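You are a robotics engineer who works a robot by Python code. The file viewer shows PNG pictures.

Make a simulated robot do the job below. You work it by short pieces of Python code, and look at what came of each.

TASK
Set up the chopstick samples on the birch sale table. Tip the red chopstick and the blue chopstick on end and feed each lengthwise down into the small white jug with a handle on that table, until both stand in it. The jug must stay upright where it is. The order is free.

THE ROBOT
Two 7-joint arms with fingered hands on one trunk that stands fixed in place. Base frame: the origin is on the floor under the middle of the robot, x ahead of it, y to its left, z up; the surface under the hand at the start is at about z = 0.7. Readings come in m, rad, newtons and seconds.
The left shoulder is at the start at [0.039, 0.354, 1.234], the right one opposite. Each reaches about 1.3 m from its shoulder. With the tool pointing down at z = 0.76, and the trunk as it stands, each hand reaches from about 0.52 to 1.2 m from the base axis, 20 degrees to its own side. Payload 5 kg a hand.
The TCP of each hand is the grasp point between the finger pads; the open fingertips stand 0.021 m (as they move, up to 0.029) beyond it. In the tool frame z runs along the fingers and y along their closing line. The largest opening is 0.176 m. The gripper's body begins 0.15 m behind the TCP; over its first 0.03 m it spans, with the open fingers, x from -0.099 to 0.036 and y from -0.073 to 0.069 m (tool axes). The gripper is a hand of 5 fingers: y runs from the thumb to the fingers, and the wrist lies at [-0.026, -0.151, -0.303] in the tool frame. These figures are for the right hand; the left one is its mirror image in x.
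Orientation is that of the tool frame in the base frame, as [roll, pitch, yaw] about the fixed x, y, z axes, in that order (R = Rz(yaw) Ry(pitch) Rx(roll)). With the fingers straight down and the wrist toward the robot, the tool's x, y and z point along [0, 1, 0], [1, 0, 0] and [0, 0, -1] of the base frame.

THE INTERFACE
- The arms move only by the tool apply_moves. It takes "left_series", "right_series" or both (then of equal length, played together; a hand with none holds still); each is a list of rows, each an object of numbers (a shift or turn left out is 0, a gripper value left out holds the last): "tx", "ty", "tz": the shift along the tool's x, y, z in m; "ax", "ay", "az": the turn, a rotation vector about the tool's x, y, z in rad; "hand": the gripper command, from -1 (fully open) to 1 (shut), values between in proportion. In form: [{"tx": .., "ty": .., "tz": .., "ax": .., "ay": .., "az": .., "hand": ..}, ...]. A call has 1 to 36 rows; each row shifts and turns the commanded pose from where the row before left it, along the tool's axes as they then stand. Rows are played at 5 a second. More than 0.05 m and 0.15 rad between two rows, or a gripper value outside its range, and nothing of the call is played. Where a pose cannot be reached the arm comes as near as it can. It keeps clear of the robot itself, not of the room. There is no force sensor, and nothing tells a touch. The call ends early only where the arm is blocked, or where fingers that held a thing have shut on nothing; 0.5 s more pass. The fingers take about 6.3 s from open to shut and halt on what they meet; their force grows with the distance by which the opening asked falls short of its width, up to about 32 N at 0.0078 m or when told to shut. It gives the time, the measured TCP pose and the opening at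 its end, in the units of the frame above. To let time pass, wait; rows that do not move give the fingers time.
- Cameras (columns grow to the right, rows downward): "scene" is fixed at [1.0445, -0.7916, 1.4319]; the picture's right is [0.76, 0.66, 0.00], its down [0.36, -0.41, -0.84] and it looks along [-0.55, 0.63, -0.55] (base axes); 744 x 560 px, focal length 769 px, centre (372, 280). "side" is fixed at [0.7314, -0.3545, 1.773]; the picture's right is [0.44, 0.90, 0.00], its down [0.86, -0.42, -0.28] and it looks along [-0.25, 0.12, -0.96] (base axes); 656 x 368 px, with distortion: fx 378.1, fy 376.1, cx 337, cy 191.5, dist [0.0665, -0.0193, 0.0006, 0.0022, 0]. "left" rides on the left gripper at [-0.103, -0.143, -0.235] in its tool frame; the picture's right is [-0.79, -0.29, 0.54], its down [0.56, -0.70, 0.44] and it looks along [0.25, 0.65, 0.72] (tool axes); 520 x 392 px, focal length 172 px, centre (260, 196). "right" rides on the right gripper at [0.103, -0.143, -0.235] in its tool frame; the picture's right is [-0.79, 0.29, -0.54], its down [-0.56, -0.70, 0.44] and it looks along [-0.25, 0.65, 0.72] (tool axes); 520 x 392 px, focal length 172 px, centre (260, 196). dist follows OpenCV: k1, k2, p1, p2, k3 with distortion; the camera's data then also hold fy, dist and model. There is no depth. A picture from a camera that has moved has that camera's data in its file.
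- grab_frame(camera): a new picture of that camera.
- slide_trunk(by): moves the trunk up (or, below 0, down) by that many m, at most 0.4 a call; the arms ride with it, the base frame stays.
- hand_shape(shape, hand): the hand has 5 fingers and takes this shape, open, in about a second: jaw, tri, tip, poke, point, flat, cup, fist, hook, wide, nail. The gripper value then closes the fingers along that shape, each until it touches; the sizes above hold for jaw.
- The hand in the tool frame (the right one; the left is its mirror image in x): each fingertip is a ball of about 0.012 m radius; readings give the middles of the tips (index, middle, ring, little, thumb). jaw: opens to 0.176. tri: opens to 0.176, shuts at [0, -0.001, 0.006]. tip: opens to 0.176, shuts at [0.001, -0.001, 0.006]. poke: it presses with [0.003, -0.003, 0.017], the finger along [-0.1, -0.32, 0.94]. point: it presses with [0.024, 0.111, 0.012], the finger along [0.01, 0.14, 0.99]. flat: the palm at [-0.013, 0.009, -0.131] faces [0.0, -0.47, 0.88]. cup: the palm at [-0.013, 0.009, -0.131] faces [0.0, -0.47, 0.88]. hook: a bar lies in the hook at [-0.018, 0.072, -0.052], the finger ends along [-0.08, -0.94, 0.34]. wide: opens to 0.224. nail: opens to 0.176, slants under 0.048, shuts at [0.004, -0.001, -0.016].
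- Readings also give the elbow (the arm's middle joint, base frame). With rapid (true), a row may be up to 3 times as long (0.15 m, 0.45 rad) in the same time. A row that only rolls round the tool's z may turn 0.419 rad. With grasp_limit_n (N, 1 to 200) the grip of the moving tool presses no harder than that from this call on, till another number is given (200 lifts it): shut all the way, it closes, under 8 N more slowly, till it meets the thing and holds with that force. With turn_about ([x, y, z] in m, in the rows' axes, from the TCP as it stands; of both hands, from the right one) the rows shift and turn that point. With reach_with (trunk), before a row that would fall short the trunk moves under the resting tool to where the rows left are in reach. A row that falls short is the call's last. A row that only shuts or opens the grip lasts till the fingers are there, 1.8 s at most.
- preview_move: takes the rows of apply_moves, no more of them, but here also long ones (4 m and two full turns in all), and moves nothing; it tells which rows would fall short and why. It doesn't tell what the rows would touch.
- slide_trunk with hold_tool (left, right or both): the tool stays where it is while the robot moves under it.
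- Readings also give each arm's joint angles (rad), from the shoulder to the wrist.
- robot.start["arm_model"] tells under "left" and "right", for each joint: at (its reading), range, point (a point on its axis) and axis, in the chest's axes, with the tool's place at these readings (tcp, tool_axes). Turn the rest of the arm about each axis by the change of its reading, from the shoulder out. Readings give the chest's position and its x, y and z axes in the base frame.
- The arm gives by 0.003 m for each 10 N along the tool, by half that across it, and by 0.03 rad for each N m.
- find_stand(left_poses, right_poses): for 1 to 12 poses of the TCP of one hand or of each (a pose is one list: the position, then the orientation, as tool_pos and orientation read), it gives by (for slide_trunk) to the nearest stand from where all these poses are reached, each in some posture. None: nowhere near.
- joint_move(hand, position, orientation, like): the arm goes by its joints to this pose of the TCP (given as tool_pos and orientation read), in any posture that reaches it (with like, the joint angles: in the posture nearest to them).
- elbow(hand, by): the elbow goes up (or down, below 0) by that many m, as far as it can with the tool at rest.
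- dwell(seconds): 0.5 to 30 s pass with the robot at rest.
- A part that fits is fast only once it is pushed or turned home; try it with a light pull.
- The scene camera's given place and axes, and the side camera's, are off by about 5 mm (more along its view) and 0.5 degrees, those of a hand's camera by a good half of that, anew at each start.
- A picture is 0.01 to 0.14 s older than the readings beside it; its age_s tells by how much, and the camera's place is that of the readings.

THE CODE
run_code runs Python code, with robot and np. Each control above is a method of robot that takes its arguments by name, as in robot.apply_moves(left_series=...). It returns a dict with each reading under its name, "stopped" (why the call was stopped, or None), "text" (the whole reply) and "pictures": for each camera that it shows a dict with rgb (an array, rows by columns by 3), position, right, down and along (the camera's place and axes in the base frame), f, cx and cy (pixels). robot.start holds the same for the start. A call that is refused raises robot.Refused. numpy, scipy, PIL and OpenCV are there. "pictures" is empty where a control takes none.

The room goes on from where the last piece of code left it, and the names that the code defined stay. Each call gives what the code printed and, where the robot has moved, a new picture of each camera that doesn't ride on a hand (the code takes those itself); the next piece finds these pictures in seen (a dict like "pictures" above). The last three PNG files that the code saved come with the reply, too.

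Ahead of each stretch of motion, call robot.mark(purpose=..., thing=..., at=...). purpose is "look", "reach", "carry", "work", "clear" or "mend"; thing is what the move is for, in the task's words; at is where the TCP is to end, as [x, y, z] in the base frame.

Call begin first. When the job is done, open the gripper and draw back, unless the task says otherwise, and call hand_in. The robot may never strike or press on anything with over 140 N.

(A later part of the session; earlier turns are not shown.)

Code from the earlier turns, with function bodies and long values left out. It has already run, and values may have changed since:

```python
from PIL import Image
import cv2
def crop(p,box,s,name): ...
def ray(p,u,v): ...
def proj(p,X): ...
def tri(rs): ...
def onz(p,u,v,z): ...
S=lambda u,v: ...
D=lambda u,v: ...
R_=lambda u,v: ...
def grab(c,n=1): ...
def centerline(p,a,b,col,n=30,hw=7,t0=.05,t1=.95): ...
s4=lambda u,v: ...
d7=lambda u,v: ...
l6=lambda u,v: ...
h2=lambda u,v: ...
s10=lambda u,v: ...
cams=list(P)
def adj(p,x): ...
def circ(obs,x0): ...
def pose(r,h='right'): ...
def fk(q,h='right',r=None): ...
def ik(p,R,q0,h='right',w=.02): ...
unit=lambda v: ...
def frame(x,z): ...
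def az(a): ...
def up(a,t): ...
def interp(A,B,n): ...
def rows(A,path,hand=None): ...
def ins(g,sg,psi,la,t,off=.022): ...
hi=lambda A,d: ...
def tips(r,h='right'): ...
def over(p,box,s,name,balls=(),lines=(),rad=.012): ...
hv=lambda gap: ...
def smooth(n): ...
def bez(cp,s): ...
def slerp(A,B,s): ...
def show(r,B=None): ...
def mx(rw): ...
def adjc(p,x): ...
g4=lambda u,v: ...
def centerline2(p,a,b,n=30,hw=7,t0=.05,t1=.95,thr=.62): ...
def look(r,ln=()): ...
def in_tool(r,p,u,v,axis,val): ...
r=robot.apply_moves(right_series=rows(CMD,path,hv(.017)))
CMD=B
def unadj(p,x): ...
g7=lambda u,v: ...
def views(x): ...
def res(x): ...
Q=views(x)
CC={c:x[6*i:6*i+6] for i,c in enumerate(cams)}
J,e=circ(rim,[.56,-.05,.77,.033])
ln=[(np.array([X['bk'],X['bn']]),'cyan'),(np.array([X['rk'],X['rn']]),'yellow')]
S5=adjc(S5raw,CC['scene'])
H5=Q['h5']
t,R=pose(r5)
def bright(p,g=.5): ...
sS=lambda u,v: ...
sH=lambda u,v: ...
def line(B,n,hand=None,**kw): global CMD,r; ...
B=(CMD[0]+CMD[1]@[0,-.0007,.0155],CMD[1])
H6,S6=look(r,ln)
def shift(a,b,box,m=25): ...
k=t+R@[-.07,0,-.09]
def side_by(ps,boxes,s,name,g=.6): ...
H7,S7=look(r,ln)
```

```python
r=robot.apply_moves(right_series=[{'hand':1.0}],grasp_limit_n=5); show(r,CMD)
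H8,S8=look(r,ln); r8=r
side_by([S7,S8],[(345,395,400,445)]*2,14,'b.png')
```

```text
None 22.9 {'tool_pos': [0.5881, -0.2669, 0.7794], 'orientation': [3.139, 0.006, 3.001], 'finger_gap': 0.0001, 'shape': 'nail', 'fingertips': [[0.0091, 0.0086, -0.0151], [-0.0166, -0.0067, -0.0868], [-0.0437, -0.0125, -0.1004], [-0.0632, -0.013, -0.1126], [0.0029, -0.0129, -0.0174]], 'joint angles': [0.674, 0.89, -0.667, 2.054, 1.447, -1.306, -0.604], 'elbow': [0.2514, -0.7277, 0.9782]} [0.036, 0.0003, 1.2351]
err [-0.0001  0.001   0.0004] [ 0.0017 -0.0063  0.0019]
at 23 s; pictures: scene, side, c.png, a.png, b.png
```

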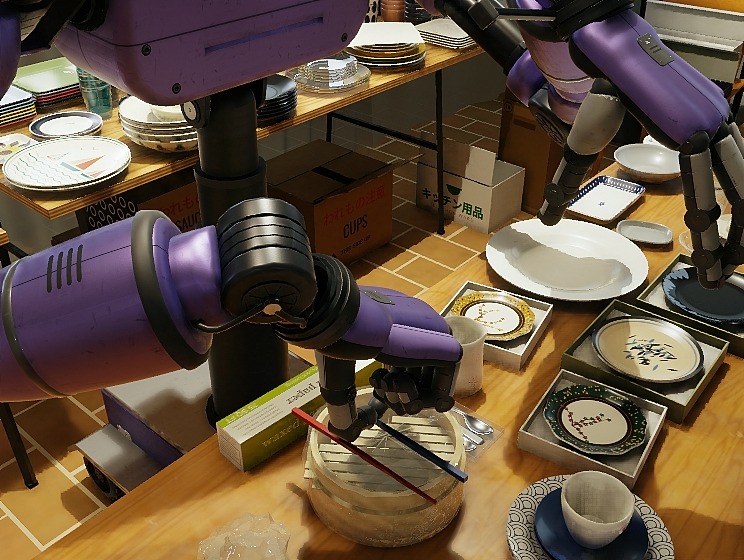

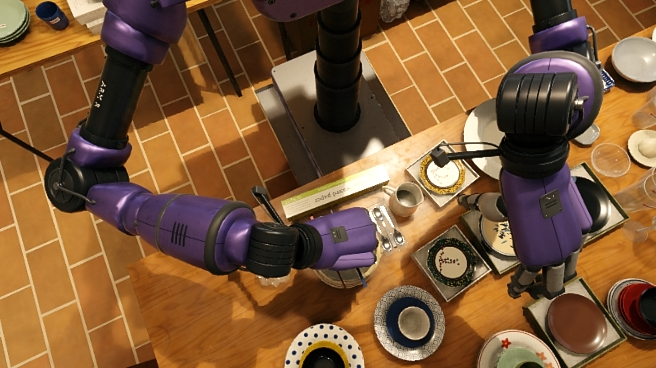

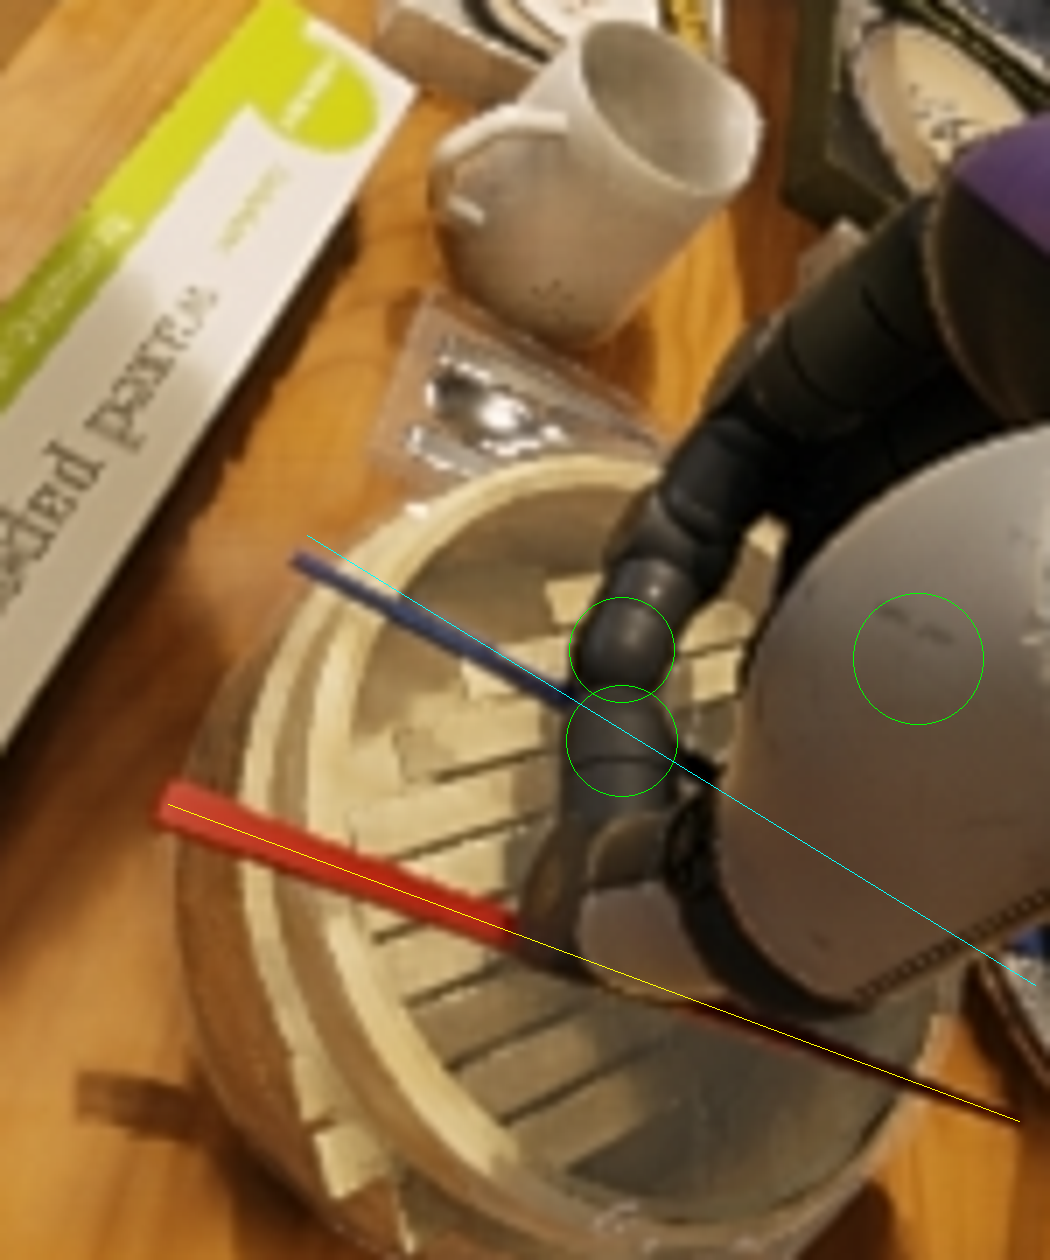

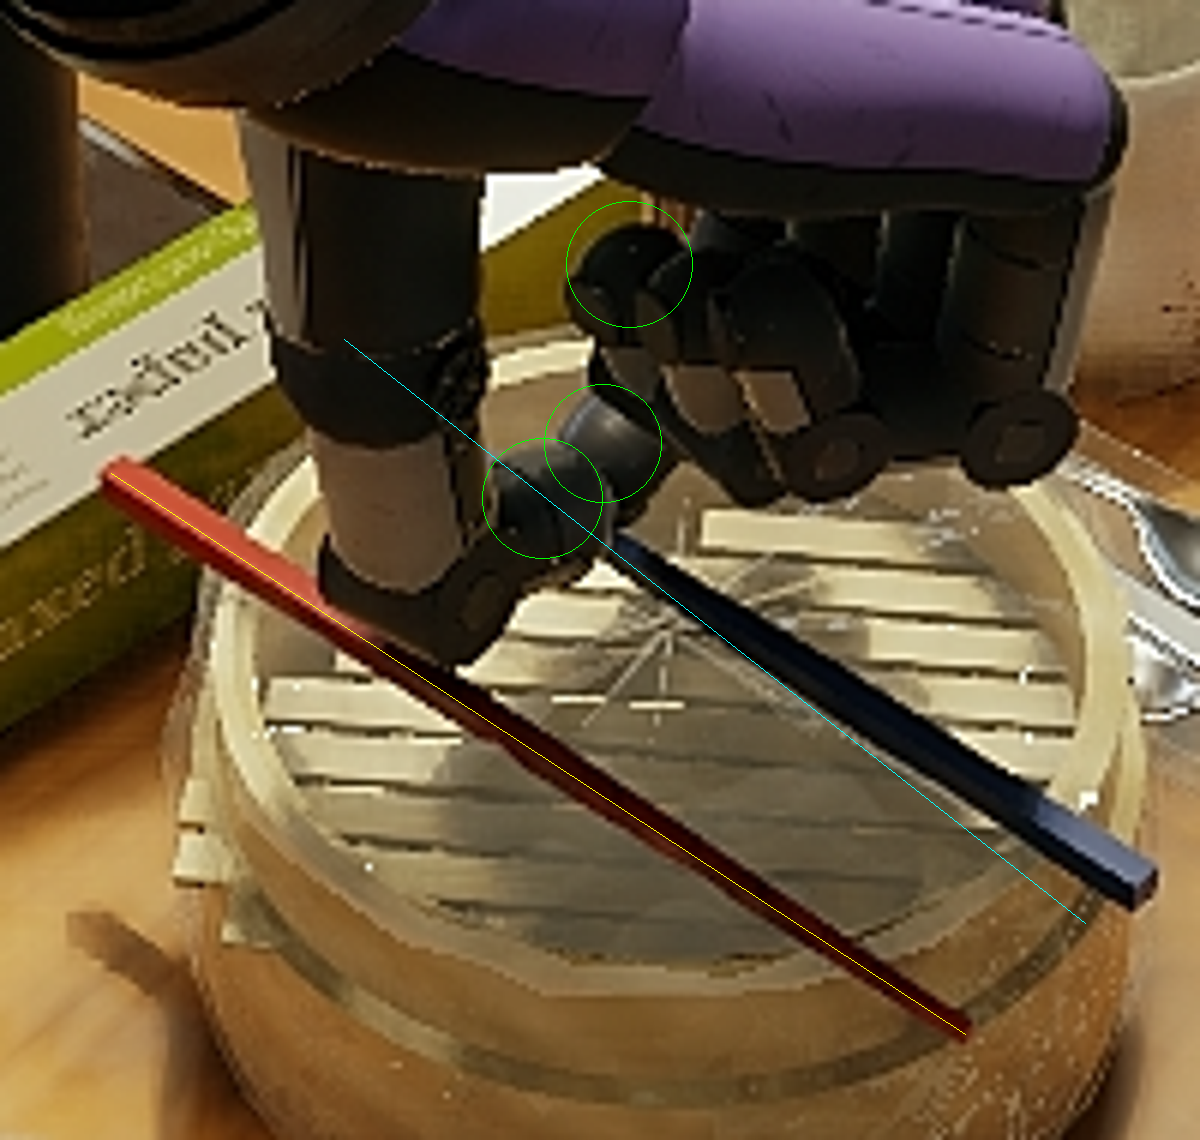

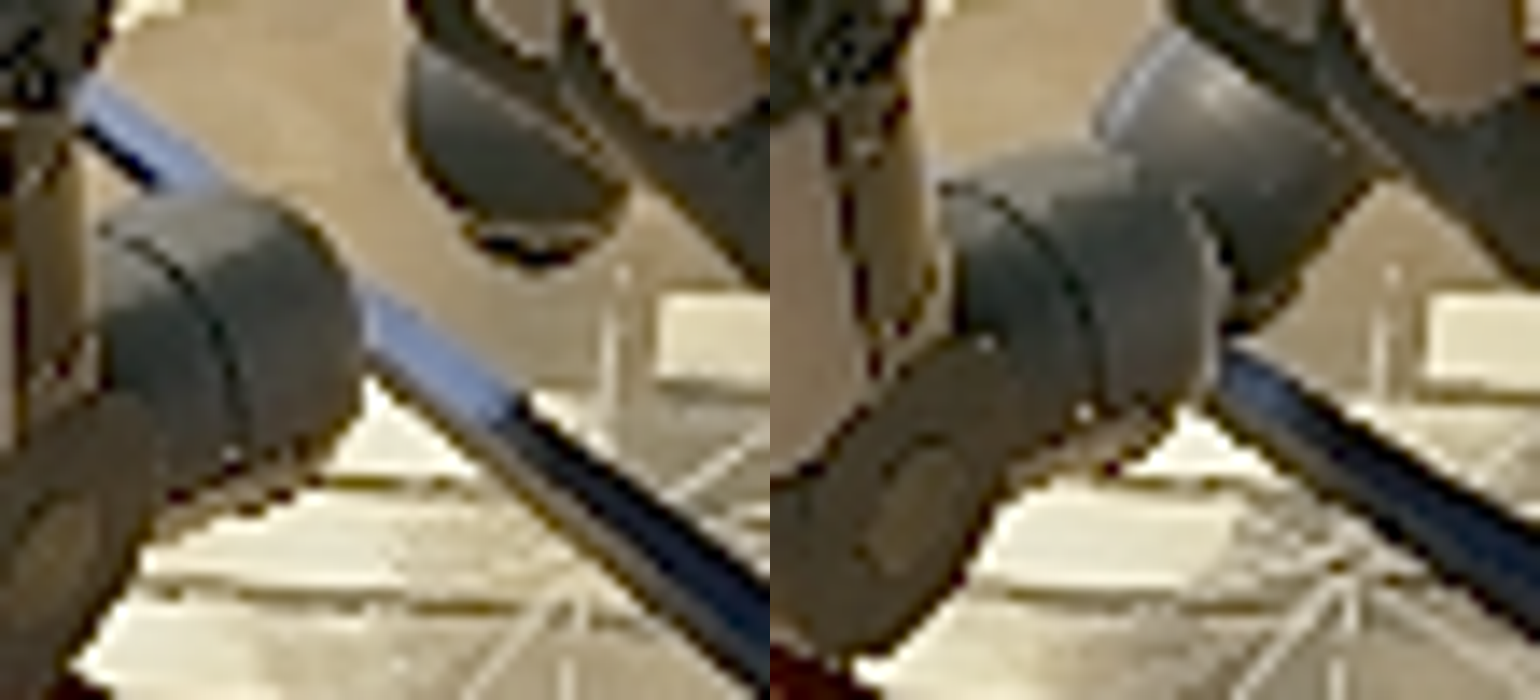

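```python
robot.mark(purpose='carry',thing='blue chopstick',at=[.555,-.03,.84])
ZG=CMD[0][2]
B=hi(CMD,.04)
r=robot.apply_moves(right_series=rows(CMD,interp(CMD,B,5))); CMD=B; show(r,B)
H9,S9=look(r,ln); r9=r
D9=adjc(grab('side',2),CC['side']); L9=adjc(grab('left',2),CC['left'])
side_by([D9,L9],[(320,240,400,320),(385,185,465,265)],9,'b.png',1)
```

```text
None 24.3 {'tool_pos': [0.5887, -0.2683, 0.8196], 'orientation': [3.138, 0.007, 3.001], 'finger_gap': 0.0001, 'shape': 'nail', 'fingertips': [[0.0057, 0.0104, -0.0138], [-0.0153, -0.0054, -0.1001], [-0.0442, -0.0087, -0.1125], [-0.0641, -0.0113, -0.1213], [0.0024, -0.0142, -0.0175]], 'joint angles': [0.723, 0.894, -0.646, 2.079, 1.482, -1.351, -0.562], 'elbow': [0.2601, -0.7306, 0.99]} [0.0358, 0.0004, 1.2352]
err [ 0.0005 -0.0004  0.0006] [ 0.0026 -0.0074  0.0019]
at 24 s; pictures: scene, side, c.png, a.png, b.png
```

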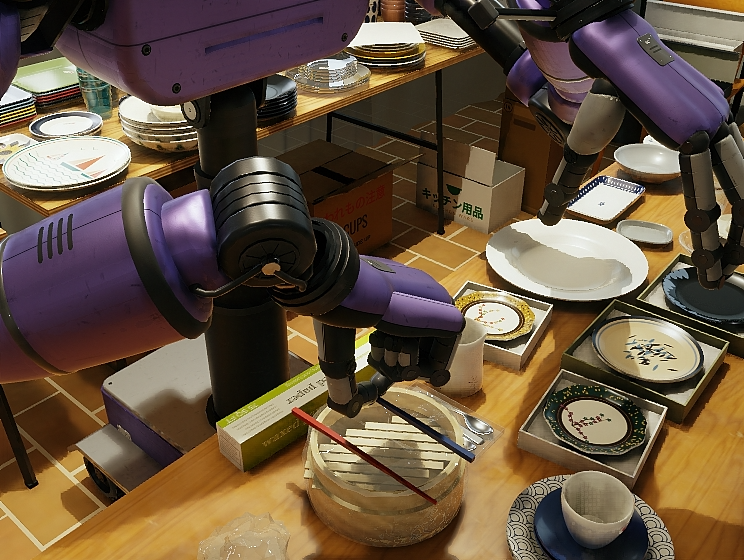

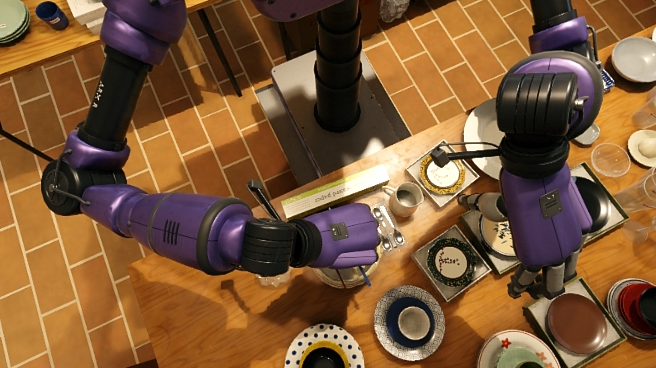

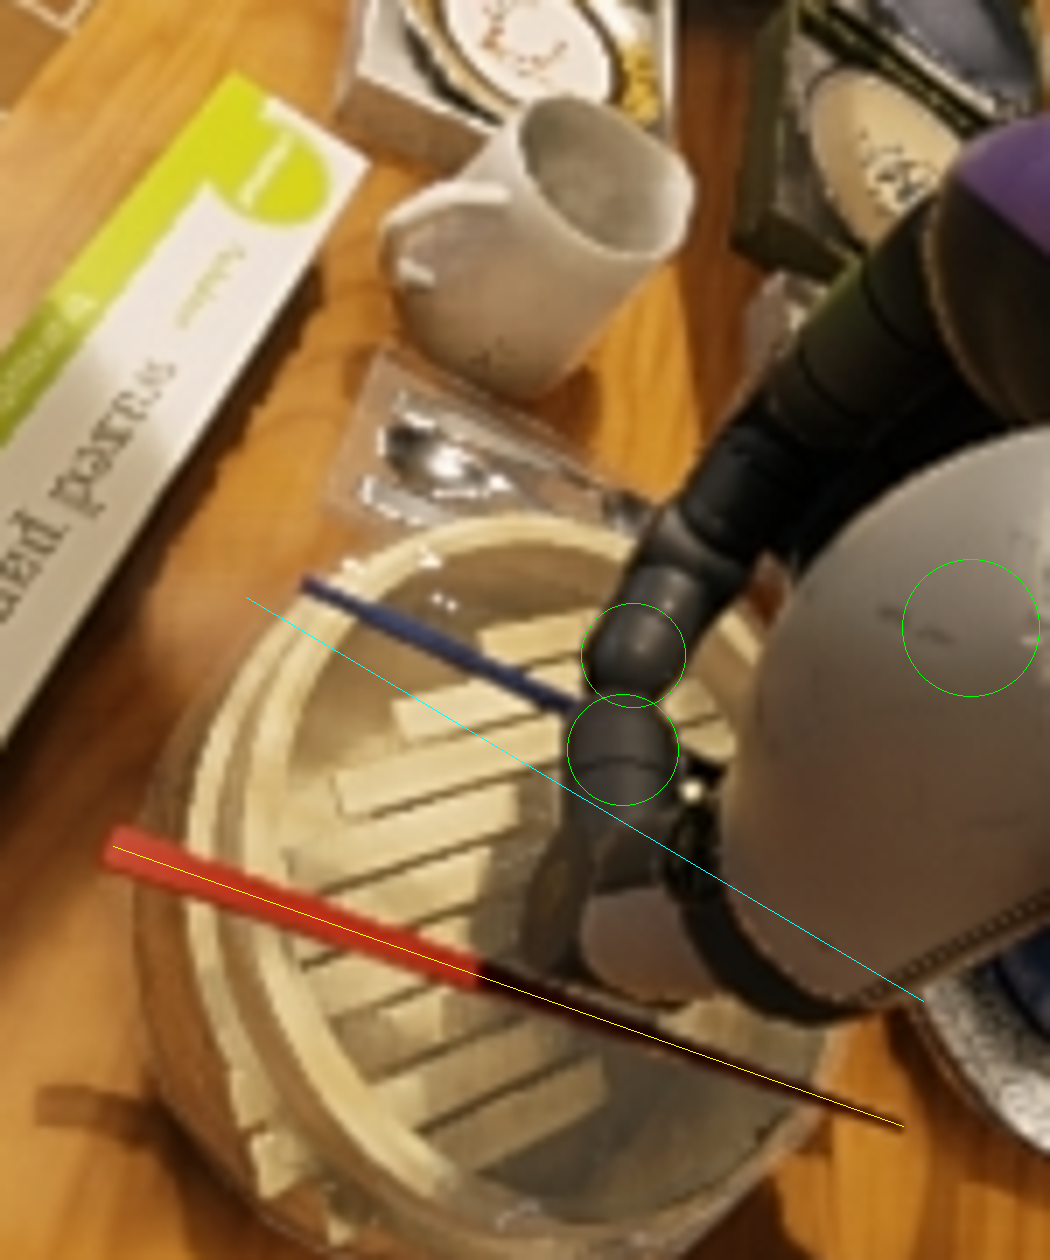

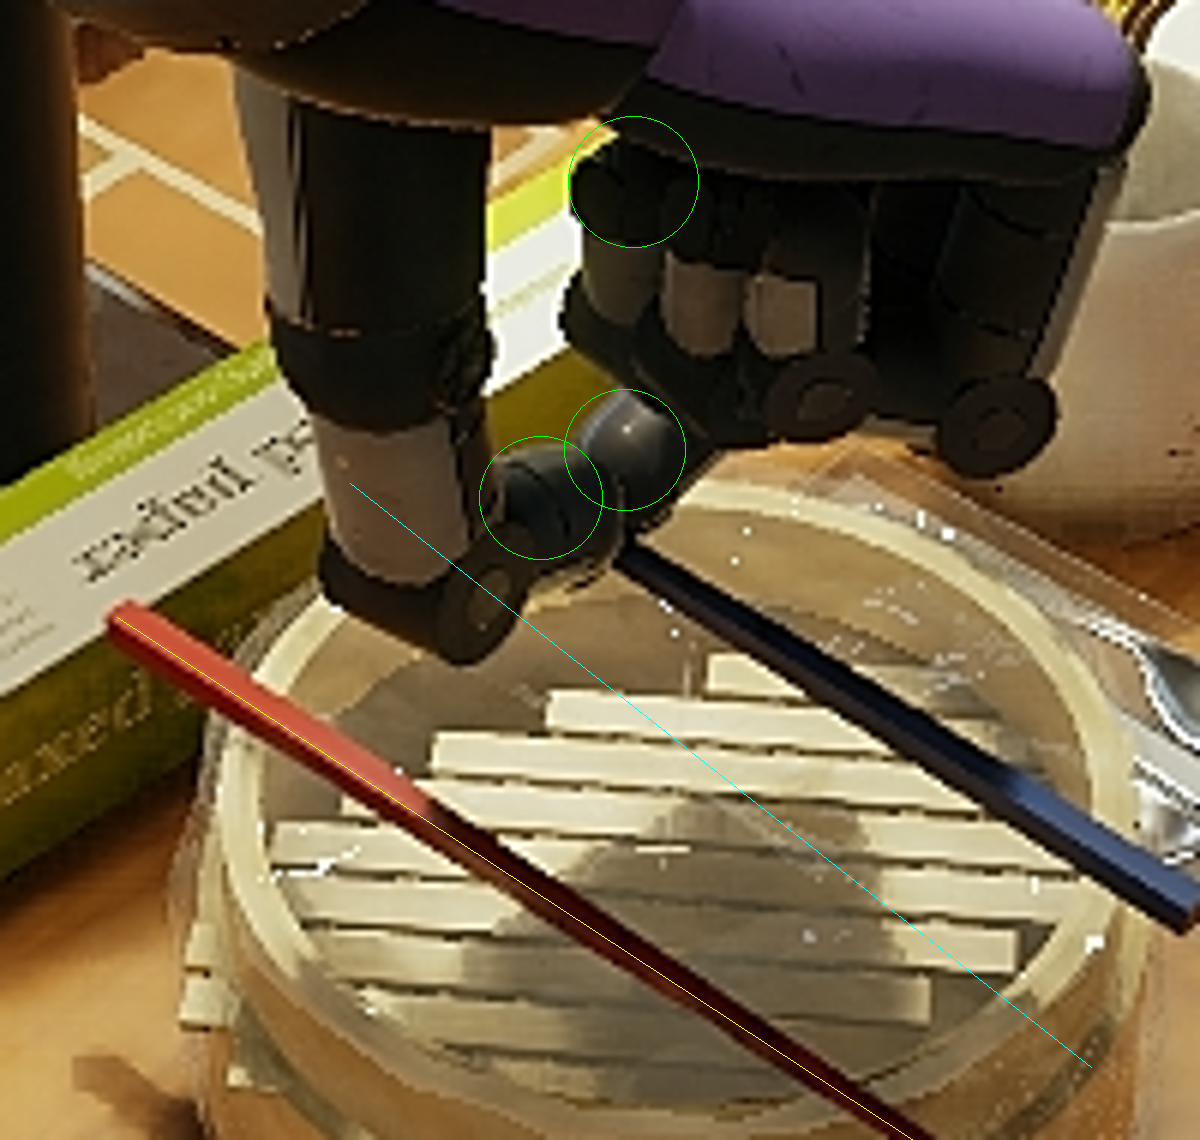

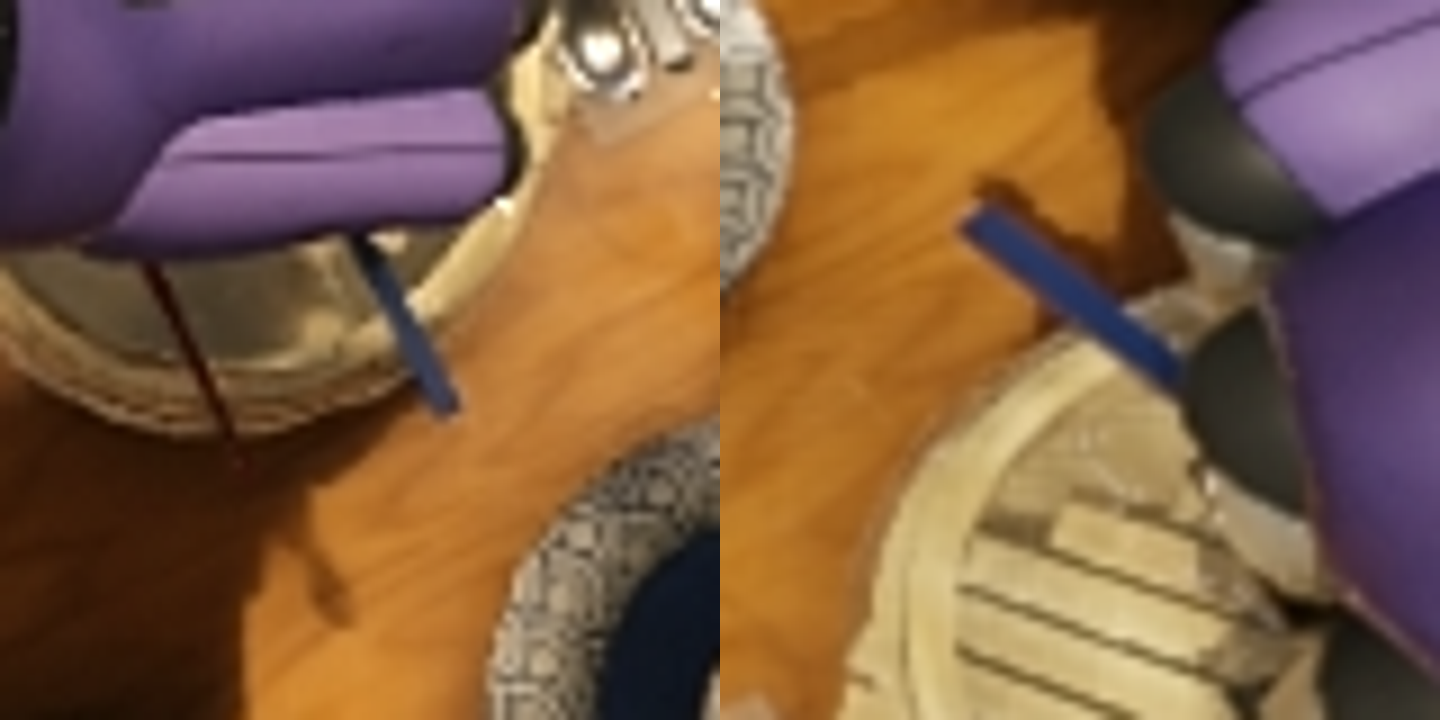

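```python
c9=proj(S9,pose(r9)[0])[0].astype(int)
Y,e=tri([ray(D9,320+450/9,240+413/9),ray(L9,385+250/9,185+218/9),ray(S9,c9[0]-100+1197/6,c9[1]-90+912/6)]);print(Y,e)
t,R=pose(r9); kT=R.T@(Y-t); print('thick',kT)
o,d=ray(H9,*g7(302,583)); o=R.T@(o-t); d=R.T@d
o2,d2=ray(S9,c9[0]-100+640/6,c9[1]-90+565/6); o2=R.T@(o2-t); d2=R.T@d2
nrm=np.cross(d2,kT-o2)
nT=o+d*((o2-o)@nrm)/(d@nrm); print('thin',nT,np.linalg.norm(nT-kT))
for s in[.255,.26,.265,.27,.275]:
    n_=o+d*s; print(s,n_,np.linalg.norm(n_-kT),kT+(n_-kT)*(.004-kT[0])/(n_[0]-kT[0]))
```

```text
[ 0.7293 -0.2647  0.8093] [0.0003, 0.0002, 0.0001]
thick [-0.1386  0.0232  0.0114]
thin [ 0.0784 -0.0146 -0.0072] 0.22106055828441953
0.255 [ 0.0786 -0.0161 -0.0098] 0.22181458827183992 [ 0.004  -0.0026 -0.0025]
0.26 [ 0.0782 -0.0137 -0.0055] 0.22057846753943766 [ 0.004  -0.001   0.0003]
0.265 [ 0.0777 -0.0113 -0.0011] 0.2194493315412185 [0.004  0.0005 0.0031]
0.27 [ 0.0773 -0.0088  0.0032] 0.21842883940937954 [0.004 0.002 0.006]
0.275 [ 0.0768 -0.0064  0.0076] 0.21751852026337762 [0.004  0.0036 0.0089]
at 24 s; pictures: none, as the robot has not moved
```

```python
def stickpose(end,u,psi,kT,nT):
    FT=frame(nT-kT,[0,0,1]); FW=frame(u,az(psi)); R=FW@FT.T
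    return (np.array(end)-R@kT,R)
body=np.array([[-.095,.03,-.055],[-.1,.07,-.12],[-.1,-.05,-.2],[-.026,-.151,-.303],[.103,-.143,-.235],[0,-.07,-.02],[.03,.08,-.08]])
def report(path,kT,nT,q):
    for B in path:
        q,e=ik(*B,q);pp=fk(q)[2]
        print(B[0].round(3),'end',(B[0]+B[1]@kT).round(3),'top z',(B[0]+B[1]@nT)[2].round(3),'body z',(body@B[1].T+B[0])[:,2].round(2),q.round(1),pp[3].round(2))
PSI=100
E=stickpose([J[0],J[1],J[2]+.022],up(PSI,4),PSI,kT,nT)
A=CMD
path=[(bez([A[0],A[0]+[0,.01,.11],E[0]+[0,-.05,.04],E[0]],s),slerp(A[1],E[1],s)) for s in smooth(22)]
report(path[::2]+path[-1:],kT,nT,np.array(r['right_joint angles']))
F=stickpose(np.r_[J[:2],.712]-az(PSI)*.022,up(PSI,25),PSI,kT,nT); report([F],kT,nT,np.array(r['right_joint angles']))
rw=rows(A,path);print(mx(rw)); print(robot.preview_move(right_series=rows(A,path+[F]))['text'])
print('rear table edge',onz(Q['side'],100,50,.72),onz(Q['side'],10,77,.72),'front edge',onz(Q['side'],200,232,.7))
```

```text
[ 0.588 -0.267  0.825] end [ 0.728 -0.267  0.811] top z 0.835 body z [0.88 0.94 1.02 1.13 1.06 0.84 0.91] [ 0.7  0.9 -0.6  2.   1.5 -1.4 -0.6] [ 0.27 -0.72  0.98]
[ 0.588 -0.263  0.845] end [ 0.726 -0.271  0.82 ] top z 0.859 body z [0.89 0.96 1.03 1.13 1.08 0.86 0.93] [ 0.7  0.9 -0.6  2.   1.6 -1.4 -0.5] [ 0.27 -0.72  0.99]
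[ 0.586 -0.252  0.869] end [ 0.72  -0.271  0.83 ] top z 0.892 body z [0.9  0.97 1.04 1.14 1.1  0.88 0.96] [ 0.7  0.9 -0.6  2.   1.6 -1.3 -0.4] [ 0.27 -0.72  0.99]
[ 0.584 -0.233  0.896] end [ 0.709 -0.263  0.838] top z 0.929 body z [0.92 0.98 1.04 1.14 1.13 0.9  0.99] [ 0.7  0.9 -0.5  2.   1.7 -1.3 -0.2] [ 0.27 -0.72  0.98]
[ 0.58  -0.206  0.921] end [ 0.691 -0.244  0.843] top z 0.965 body z [0.92 0.98 1.03 1.14 1.15 0.93 1.02] [ 0.7  0.9 -0.5  2.   1.7 -1.2 -0.1] [ 0.26 -0.72  0.97]
[ 0.575 -0.173  0.941] end [ 0.669 -0.216  0.845] top z 0.996 body z [0.92 0.97 1.01 1.12 1.16 0.94 1.03] [ 0.6  0.8 -0.5  2.   1.8 -1.1  0.1] [ 0.25 -0.72  0.96]
[ 0.57  -0.139  0.955] end [ 0.643 -0.181  0.842] top z 1.02 body z [0.92 0.96 0.99 1.1  1.16 0.96 1.04] [ 0.6  0.8 -0.5  2.1  1.7 -1.   0.4] [ 0.23 -0.71  0.94]
[ 0.566 -0.107  0.962] end [ 0.618 -0.144  0.836] top z 1.034 body z [0.91 0.94 0.97 1.07 1.16 0.97 1.03] [ 0.5  0.8 -0.5  2.1  1.6 -0.9  0.6] [ 0.21 -0.71  0.92]
[ 0.564 -0.081  0.963] end [ 0.595 -0.11   0.829] top z 1.039 body z [0.89 0.91 0.94 1.05 1.14 0.97 1.02] [ 0.4  0.8 -0.5  2.2  1.5 -0.8  0.8] [ 0.19 -0.7   0.9 ]
[ 0.562 -0.063  0.959] end [ 0.578 -0.083  0.82 ] top z 1.038 body z [0.88 0.89 0.92 1.02 1.13 0.97 1.  ] [ 0.3  0.8 -0.5  2.2  1.4 -0.7  1. ] [ 0.17 -0.69  0.88]
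[ 0.562 -0.052  0.953] end [ 0.566 -0.064  0.813] top z 1.033 body z [0.87 0.87 0.9  1.   1.12 0.97 0.98] [ 0.3  0.7 -0.5  2.2  1.3 -0.7  1.1] [ 0.14 -0.67  0.86]
[ 0.562 -0.048  0.951] end [ 0.563 -0.059  0.811] top z 1.031 body z [0.86 0.86 0.89 1.   1.11 0.97 0.98] [ 0.2  0.7 -0.5  2.2  1.2 -0.7  1.2] [ 0.14 -0.66  0.85]
[ 0.557 -0.021  0.84 ] end [ 0.566 -0.08   0.712] top z 0.912 body z [0.78 0.8  0.86 0.99 1.07 0.86 0.89] [ 0.1  0.2 -0.2  2.2  0.8 -1.3  0.9] [ 0.09 -0.46  0.75]
(np.float64(0.019488518288965424), np.float64(0.11528532051671035))
every row is in reach
right fingertips at the last pose, as now bent (base frame): [[0.57, -0.029, 0.852], [0.566, -0.114, 0.879], [0.562, -0.14, 0.86], [0.559, -0.158, 0.848], [0.546, -0.035, 0.853]]
rear table edge [-0.3022 -0.6952  0.72  ] [-0.3195 -0.9667  0.72  ] front edge [ 0.3843 -0.6223  0.7   ]
at 24 s; pictures: scene, side
```

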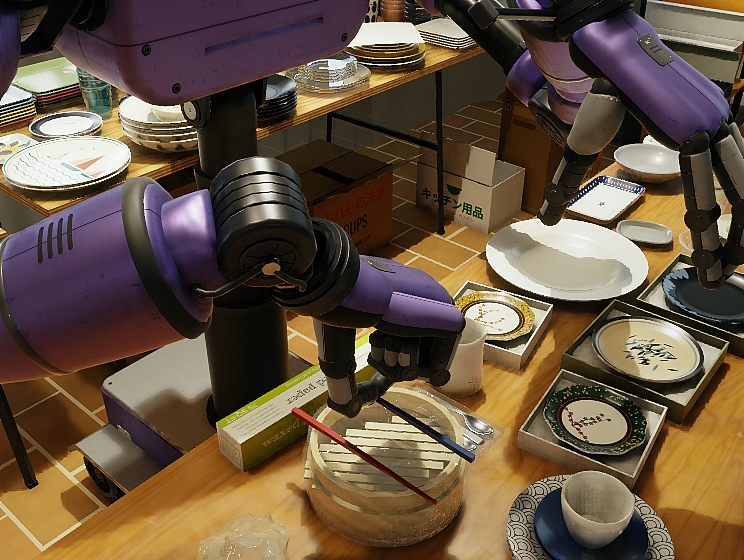

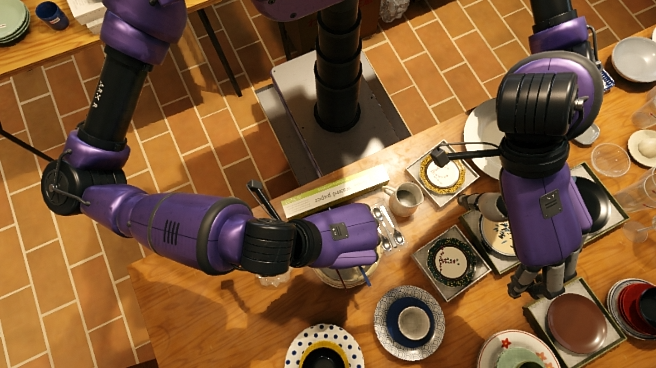

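```python
r=robot.apply_moves(right_series=rw); CMD=E; show(r,E)
def ring(z,rad): return np.array([np.r_[J[:2],z]+az(a)*rad for a in range(0,361,15)])
def look4(r,ln=()):
    W={c:adjc(grab(c,2),CC[c]) for c in cams}
    ln=list(ln)+[(ring(J[2],J[3]),'lime')]
    over(W['scene'],(360,130,560,410),4,'a.png',[],ln)
    over(W['right'],(180,150,380,350),5,'c.png',[],ln)
    over(W['side'],(360,150,460,250),7,'/tmp/1.png',[],ln); over(W['left'],(280,252,420,392),5,'/tmp/2.png',[],ln)
    o=Image.new('RGB',(1400,700));o.paste(Image.open('/tmp/1.png'),(0,0));o.paste(Image.open('/tmp/2.png'),(700,0));o.save('b.png')
    return W
t,R=pose(r); W=look4(r,[(np.array([t+R@kT,t+R@nT]),'cyan')])
```

```text
None 29.2 {'tool_pos': [0.562, -0.0477, 0.9535], 'orientation': [-2.275, -1.344, 0.862], 'finger_gap': 0.0001, 'shape': 'nail', 'fingertips': [[0.0057, 0.0104, -0.0138], [-0.0153, -0.0054, -0.1001], [-0.0442, -0.0087, -0.1125], [-0.0641, -0.0113, -0.1213], [0.0024, -0.0142, -0.0175]], 'joint angles': [0.243, 0.745, -0.478, 2.278, 1.218, -0.62, 1.208], 'elbow': [0.1332, -0.681, 0.8659]} [0.0359, 0.0005, 1.2348]
err [0.0003 0.0007 0.0023] [ 0.0078  0.0026 -0.0042]
at 29 s; pictures: scene, side, 1.png, 2.png, b.png
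```

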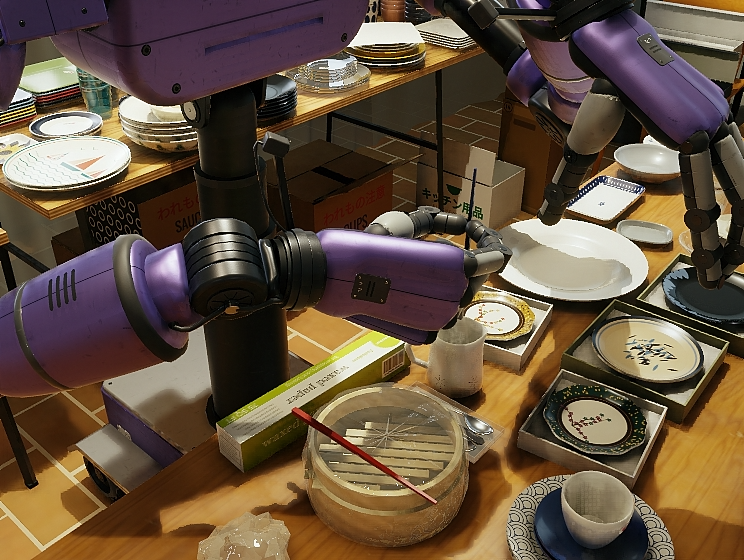

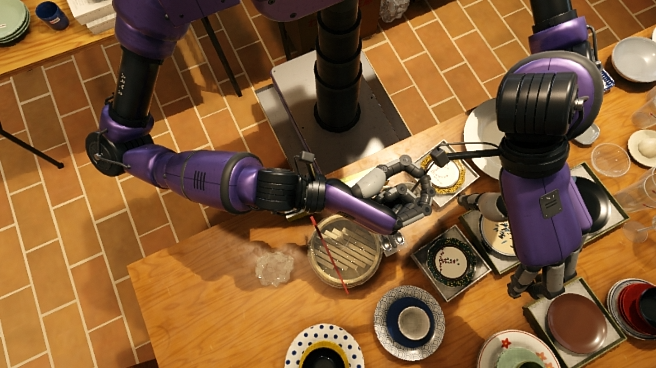

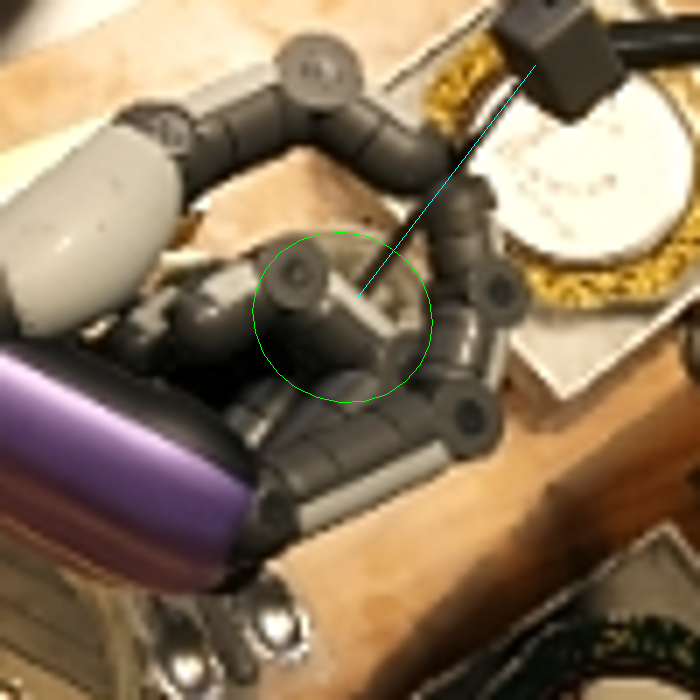

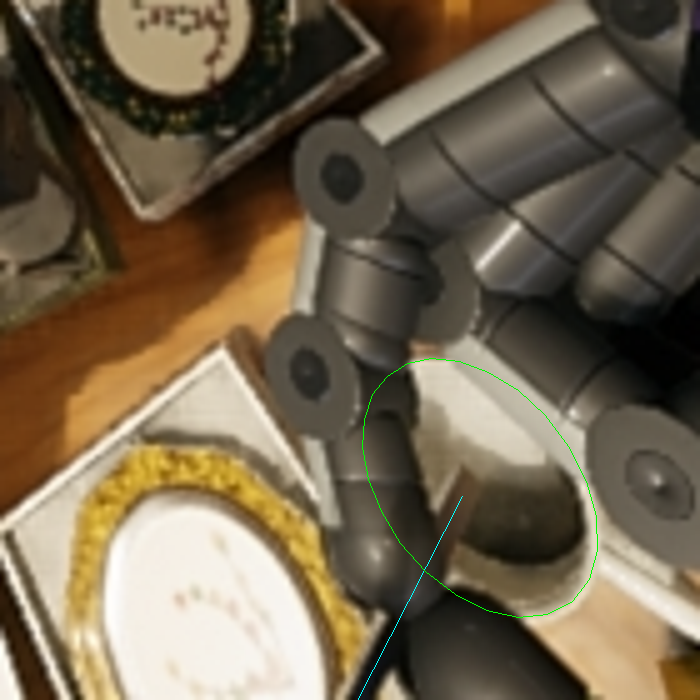

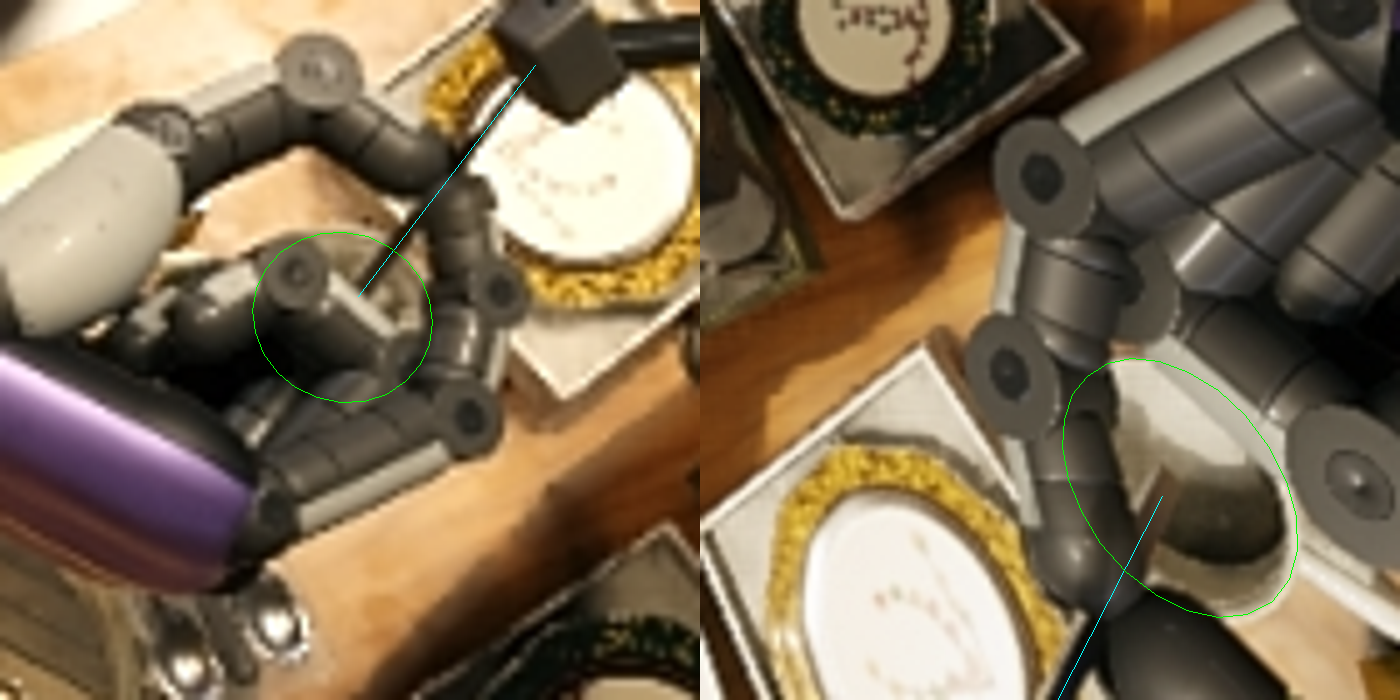

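View /workdir/runs/start0/a.png

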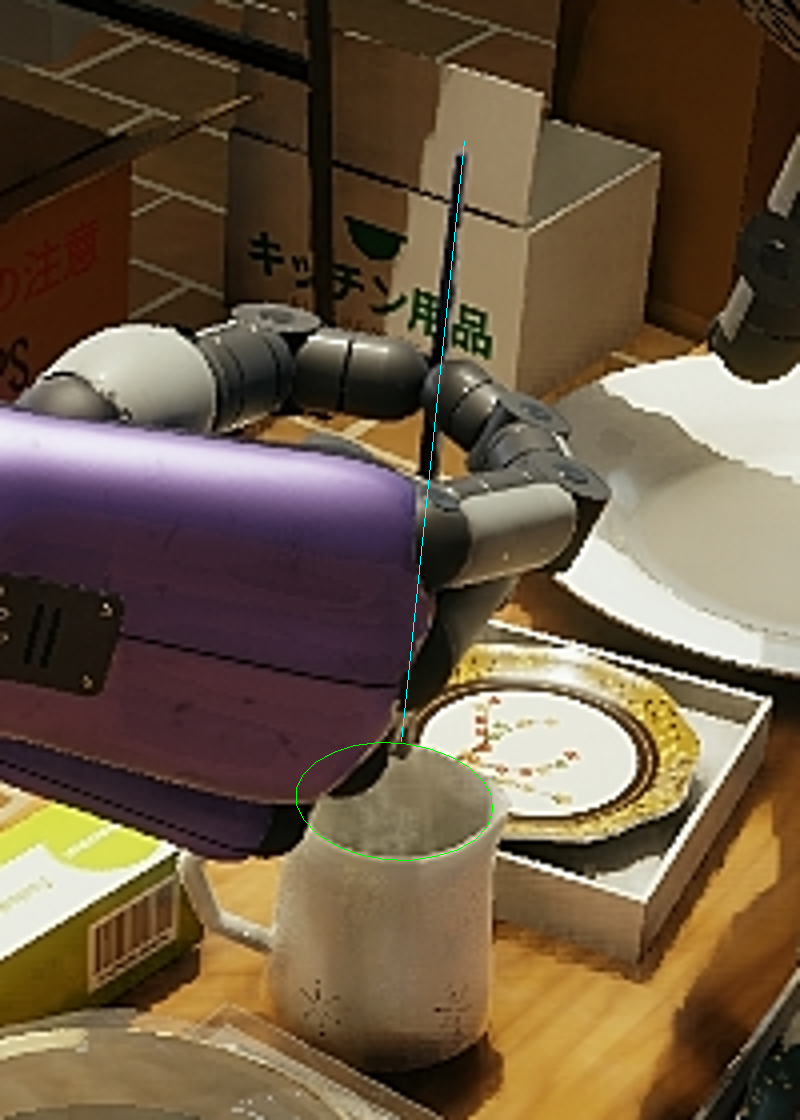

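View /workdir/runs/start0/c.png

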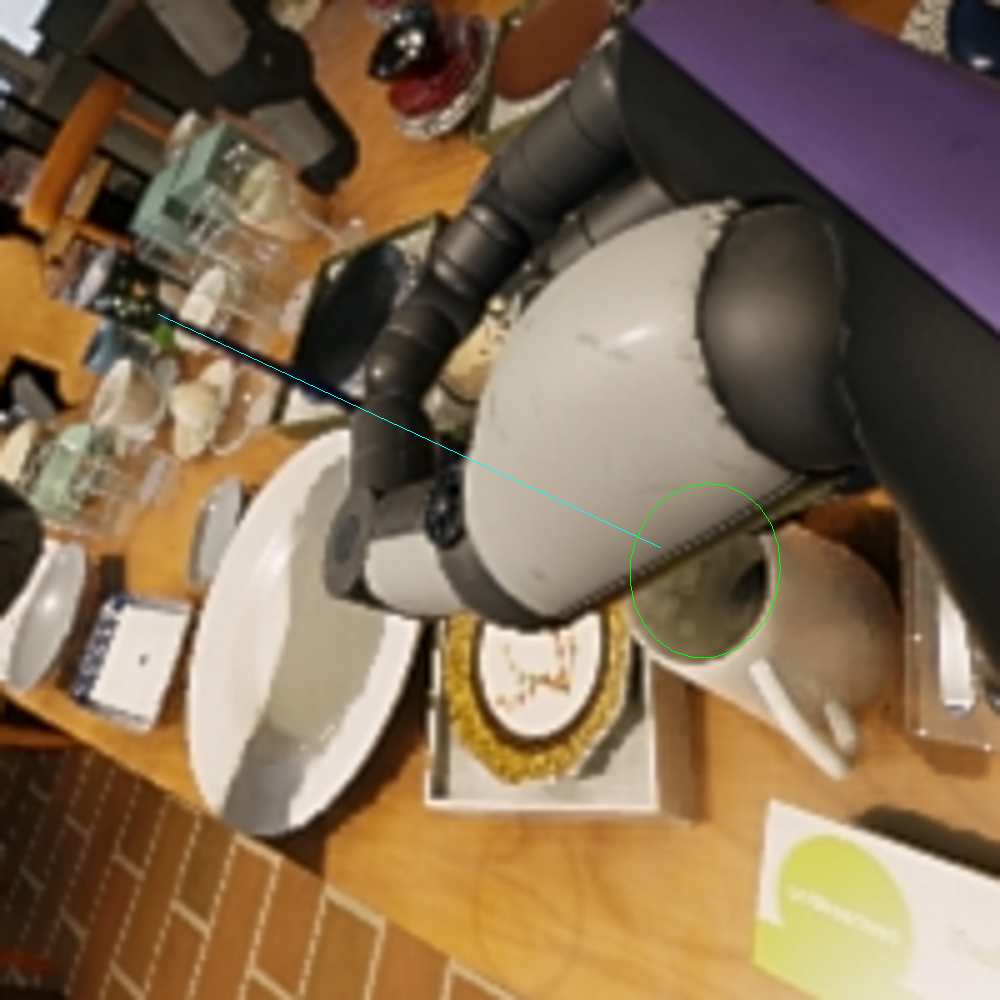

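```python
top,e=tri([ray(W['scene'],360+460/4,130+153/4),ray(W['side'],360+524/7,150+74/7)]);print('top',top,e,t+R@nT)
top2=onz(W['scene'],360+460/4,130+153/4,(t+R@nT)[2]-.001);print(top2)
end=onz(W['left'],280+473/5,252+474/5,(t+R@kT)[2]-.001);print('end',end,t+R@kT)
for uv,xx in[((997,425),-.085),((820,398),-.08)]: print(in_tool(r9,S9,c9[0]-100+uv[0]/6,c9[1]-90+uv[1]/6,0,xx))
for z in[.695,.7,.705]: print(z,[round(np.linalg.norm(onz(Q['scene'],*s10(*a),z)[:2]-J[:2]),4) for a in[(650,928),(730,912),(810,880),(865,830)]])
print('handle',tri([ray(Q['scene'],*s10(215,310)),ray(W['right'],180+805/5,150+735/5)]),tri([ray(Q['scene'],*s10(125,410)),ray(W['right'],180+842/5,150+768/5)]))
kT2=R.T@(end-t); nT2=R.T@(top2-t); print(kT2,nT2)
seg=lambda a,b,ra,rb:[(np.array(a)+(np.array(b)-a)*s,ra+(rb-ra)*s) for s in np.linspace(0,1,7)]
hand=seg([-.08,.05,-.115],[-.075,.022,-.062],.02,.016)+seg([-.075,.022,-.062],[-.07,-.02,-.09],.016,.015)+seg([-.07,-.02,-.09],[-.064,-.011,-.121],.015,.012)+seg([-.047,.025,-.042],[-.045,-.02,-.075],.016,.015)+seg([-.018,.025,-.03],[-.016,-.02,-.06],.016,.015)+seg([-.08,.05,-.115],[-.075,-.06,-.19],.022,.026)+seg([.006,.01,-.014],[.008,.043,-.018],.012,.015)+seg([.008,.043,-.018],[.012,.075,-.045],.015,.016)+seg([.012,.075,-.045],[.015,.06,-.11],.016,.02)+seg([.002,-.014,-.017],[-.003,-.05,-.028],.013,.02)+seg([-.003,-.05,-.028],[0,-.06,-.15],.02,.03)
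jug=np.vstack([ring(J[2],.036)]+[[np.r_[J[:2],.782]+az(221)*rr] for rr in np.linspace(.035,.07,6)]+[[np.r_[J[:2],J[2]]+az(40)*.043]])
def clear(B,obs): return min((np.linalg.norm(obs-(B[0]+B[1]@c),axis=1).min()-ra,i//7) for i,(c,ra) in enumerate(hand))
for tl,off in[(20,.018),(25,.022),(28,.022),(30,.024)]:
    F=stickpose(np.r_[J[:2],.711]-az(PSI)*off,up(PSI,tl),PSI,kT2,nT2); print(tl,clear(F,jug),'stick at rim',-off+.078*np.tan(np.radians(tl)))
```

```text
top [ 0.561  -0.0467  1.031 ] [0.0001, 0.0001] [ 0.5604 -0.0435  1.0334]
[ 0.5628 -0.0492  1.0324]
end [ 0.5665 -0.0634  0.8118] [ 0.5625 -0.0569  0.8128]
[-0.085   0.0207 -0.0716]
[-0.08   -0.0191 -0.0966]
0.695 [np.float64(0.0364), np.float64(0.0365), np.float64(0.0383), np.float64(0.0404)]
0.7 [np.float64(0.0419), np.float64(0.0413), np.float64(0.0417), np.float64(0.0419)]
0.705 [np.float64(0.0475), np.float64(0.0463), np.float64(0.0456), np.float64(0.0442)]
handle (array([ 0.512 , -0.0919,  0.7704]), [0.0022, 0.0022]) (array([ 0.5043, -0.0993,  0.7543]), [0.0, 0.0])
[-0.1401  0.0264  0.0046] [ 0.0767 -0.013  -0.0131]
20 (np.float64(0.0025901015602018025), 0) stick at rim 0.010389678272763783
25 (np.float64(0.0012522493992691251), 0) stick at rim 0.01437199733608989
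28 (np.float64(-0.0005987473057327934), 0) stick at rim 0.019473335669595346
30 (np.float64(-0.0005202866110271733), 0) stick at rim 0.021033320996790804
at 29 s; pictures: none, as the robot has not moved
```

```python
jug=np.vstack([ring(z,.036+(J[2]-z)*.07) for z in[J[2],.775,.76,.745]]+[[np.r_[J[:2],.776]+az(215)*rr] for rr in np.linspace(.035,.07,6)]+[[np.r_[J[:2],J[2]]+az(40)*.043]])
out=[]
for psi in[90,100,110]:
  for da in[-30,0,20,40,60,80]:
    best=[]
    for tl in[10,15,20,25,28]:
        F=stickpose(np.r_[J[:2],.711]-az(psi+da)*.025,up(psi+da,tl),psi,kT2,nT2); c_=clear(F,jug); best.append((round(float(c_[0])*1000),c_[1]))
    print(psi,da,best)
```

```text
90 -30 [(8, 3), (6, 3), (5, 3), (3, 3), (2, 0)]
90 0 [(11, 3), (10, 3), (9, 0), (4, 0), (1, 0)]
90 20 [(12, 3), (10, 3), (9, 0), (3, 0), (1, 0)]
90 40 [(11, 3), (9, 3), (9, 0), (4, 0), (2, 0)]
90 60 [(9, 3), (8, 3), (7, 3), (6, 0), (4, 0)]
90 80 [(7, 3), (5, 3), (4, 3), (2, 3), (1, 3)]
100 -30 [(8, 3), (6, 3), (5, 3), (3, 3), (1, 0)]
100 0 [(11, 3), (9, 3), (9, 0), (3, 0), (1, 0)]
100 20 [(11, 3), (10, 3), (9, 0), (3, 0), (1, 0)]
100 40 [(11, 3), (9, 3), (9, 0), (4, 0), (1, 0)]
100 60 [(10, 3), (7, 3), (7, 3), (6, 0), (4, 0)]
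100 80 [(7, 3), (5, 3), (4, 3), (2, 3), (1, 3)]
110 -30 [(8, 3), (6, 3), (5, 3), (4, 3), (2, 0)]
110 0 [(11, 3), (9, 3), (9, 0), (3, 0), (1, 0)]
110 20 [(11, 3), (10, 3), (9, 0), (4, 0), (1, 0)]
110 40 [(11, 3), (9, 3), (9, 0), (4, 0), (1, 0)]
110 60 [(9, 3), (8, 3), (7, 3), (6, 0), (4, 0)]
110 80 [(7, 3), (5, 3), (3, 3), (2, 3), (1, 3)]
at 29 s; pictures: none, as the robot has not moved
```

```python
def feed(CMD,F,kT,n):
    e0=CMD[0]+CMD[1]@kT; e1=F[0]+F[1]@kT; path=[]
    for s in smooth(n):
        w=s**1.7; R=slerp(CMD[1],F[1],w); e=e0+(e1-e0)*np.array([w,w,s]); path.append((e-R@kT,R))
    return path
F=stickpose(np.r_[J[:2],.710]-az(105)*.024,up(105,19),100,kT2,nT2)
path=feed(CMD,F,kT2,12); print([round(float(clear(B,jug)[0]),3) for B in path],mx(rows(CMD,path)))
robot.mark(purpose='carry',thing='blue chopstick',at=[float(v) for v in F[0]])
r=robot.apply_moves(right_series=rows(CMD,path)); CMD=F; show(r,F)
def look4(r,ln=()):
    W={c:adjc(grab(c,2),CC[c]) for c in cams}
    ln=list(ln)+[(ring(J[2],J[3]),'lime')]
    over(W['side'],(360,150,460,250),7,'/tmp/1.bmp',[],ln); over(W['left'],(280,252,420,392),5,'/tmp/2.bmp',[],ln)
    o=Image.new('RGB',(1400,700));o.paste(Image.open('/tmp/1.bmp'),(0,0));o.paste(Image.open('/tmp/2.bmp'),(700,0));o.save('b.png')
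    over(W['scene'],(360,130,580,410),4,'a.png',[],ln)
    over(W['right'],(180,150,380,350),5,'c.png',[],ln)
    return W
t,R=pose(r); W=look4(r,[(np.array([t+R@kT2,t+R@nT2]),'cyan')])
```

```text
[0.079, 0.074, 0.066, 0.058, 0.049, 0.041, 0.032, 0.025, 0.018, 0.014, 0.01, 0.009] (np.float64(0.012139885082167963), np.float64(0.03476954855755162))
None 31.9 {'tool_pos': [0.5555, -0.0312, 0.8446], 'orientation': [-2.819, -1.145, 1.378], 'finger_gap': 0.0001, 'shape': 'nail', 'fingertips': [[0.0057, 0.0104, -0.0138], [-0.0153, -0.0054, -0.1001], [-0.0442, -0.0087, -0.1125], [-0.0641, -0.0113, -0.1213], [0.0024, -0.0142, -0.0175]], 'joint angles': [0.225, 0.689, -0.571, 2.255, 0.904, -0.733, 1.204], 'elbow': [0.1273, -0.6553, 0.8438]} [0.036, 0.0005, 1.2348]
err [ 0.0007 -0.0003  0.0021] [ 0.0081 -0.0025 -0.0009]
at 32 s; pictures: scene, side, b.png, a.png, c.png
```

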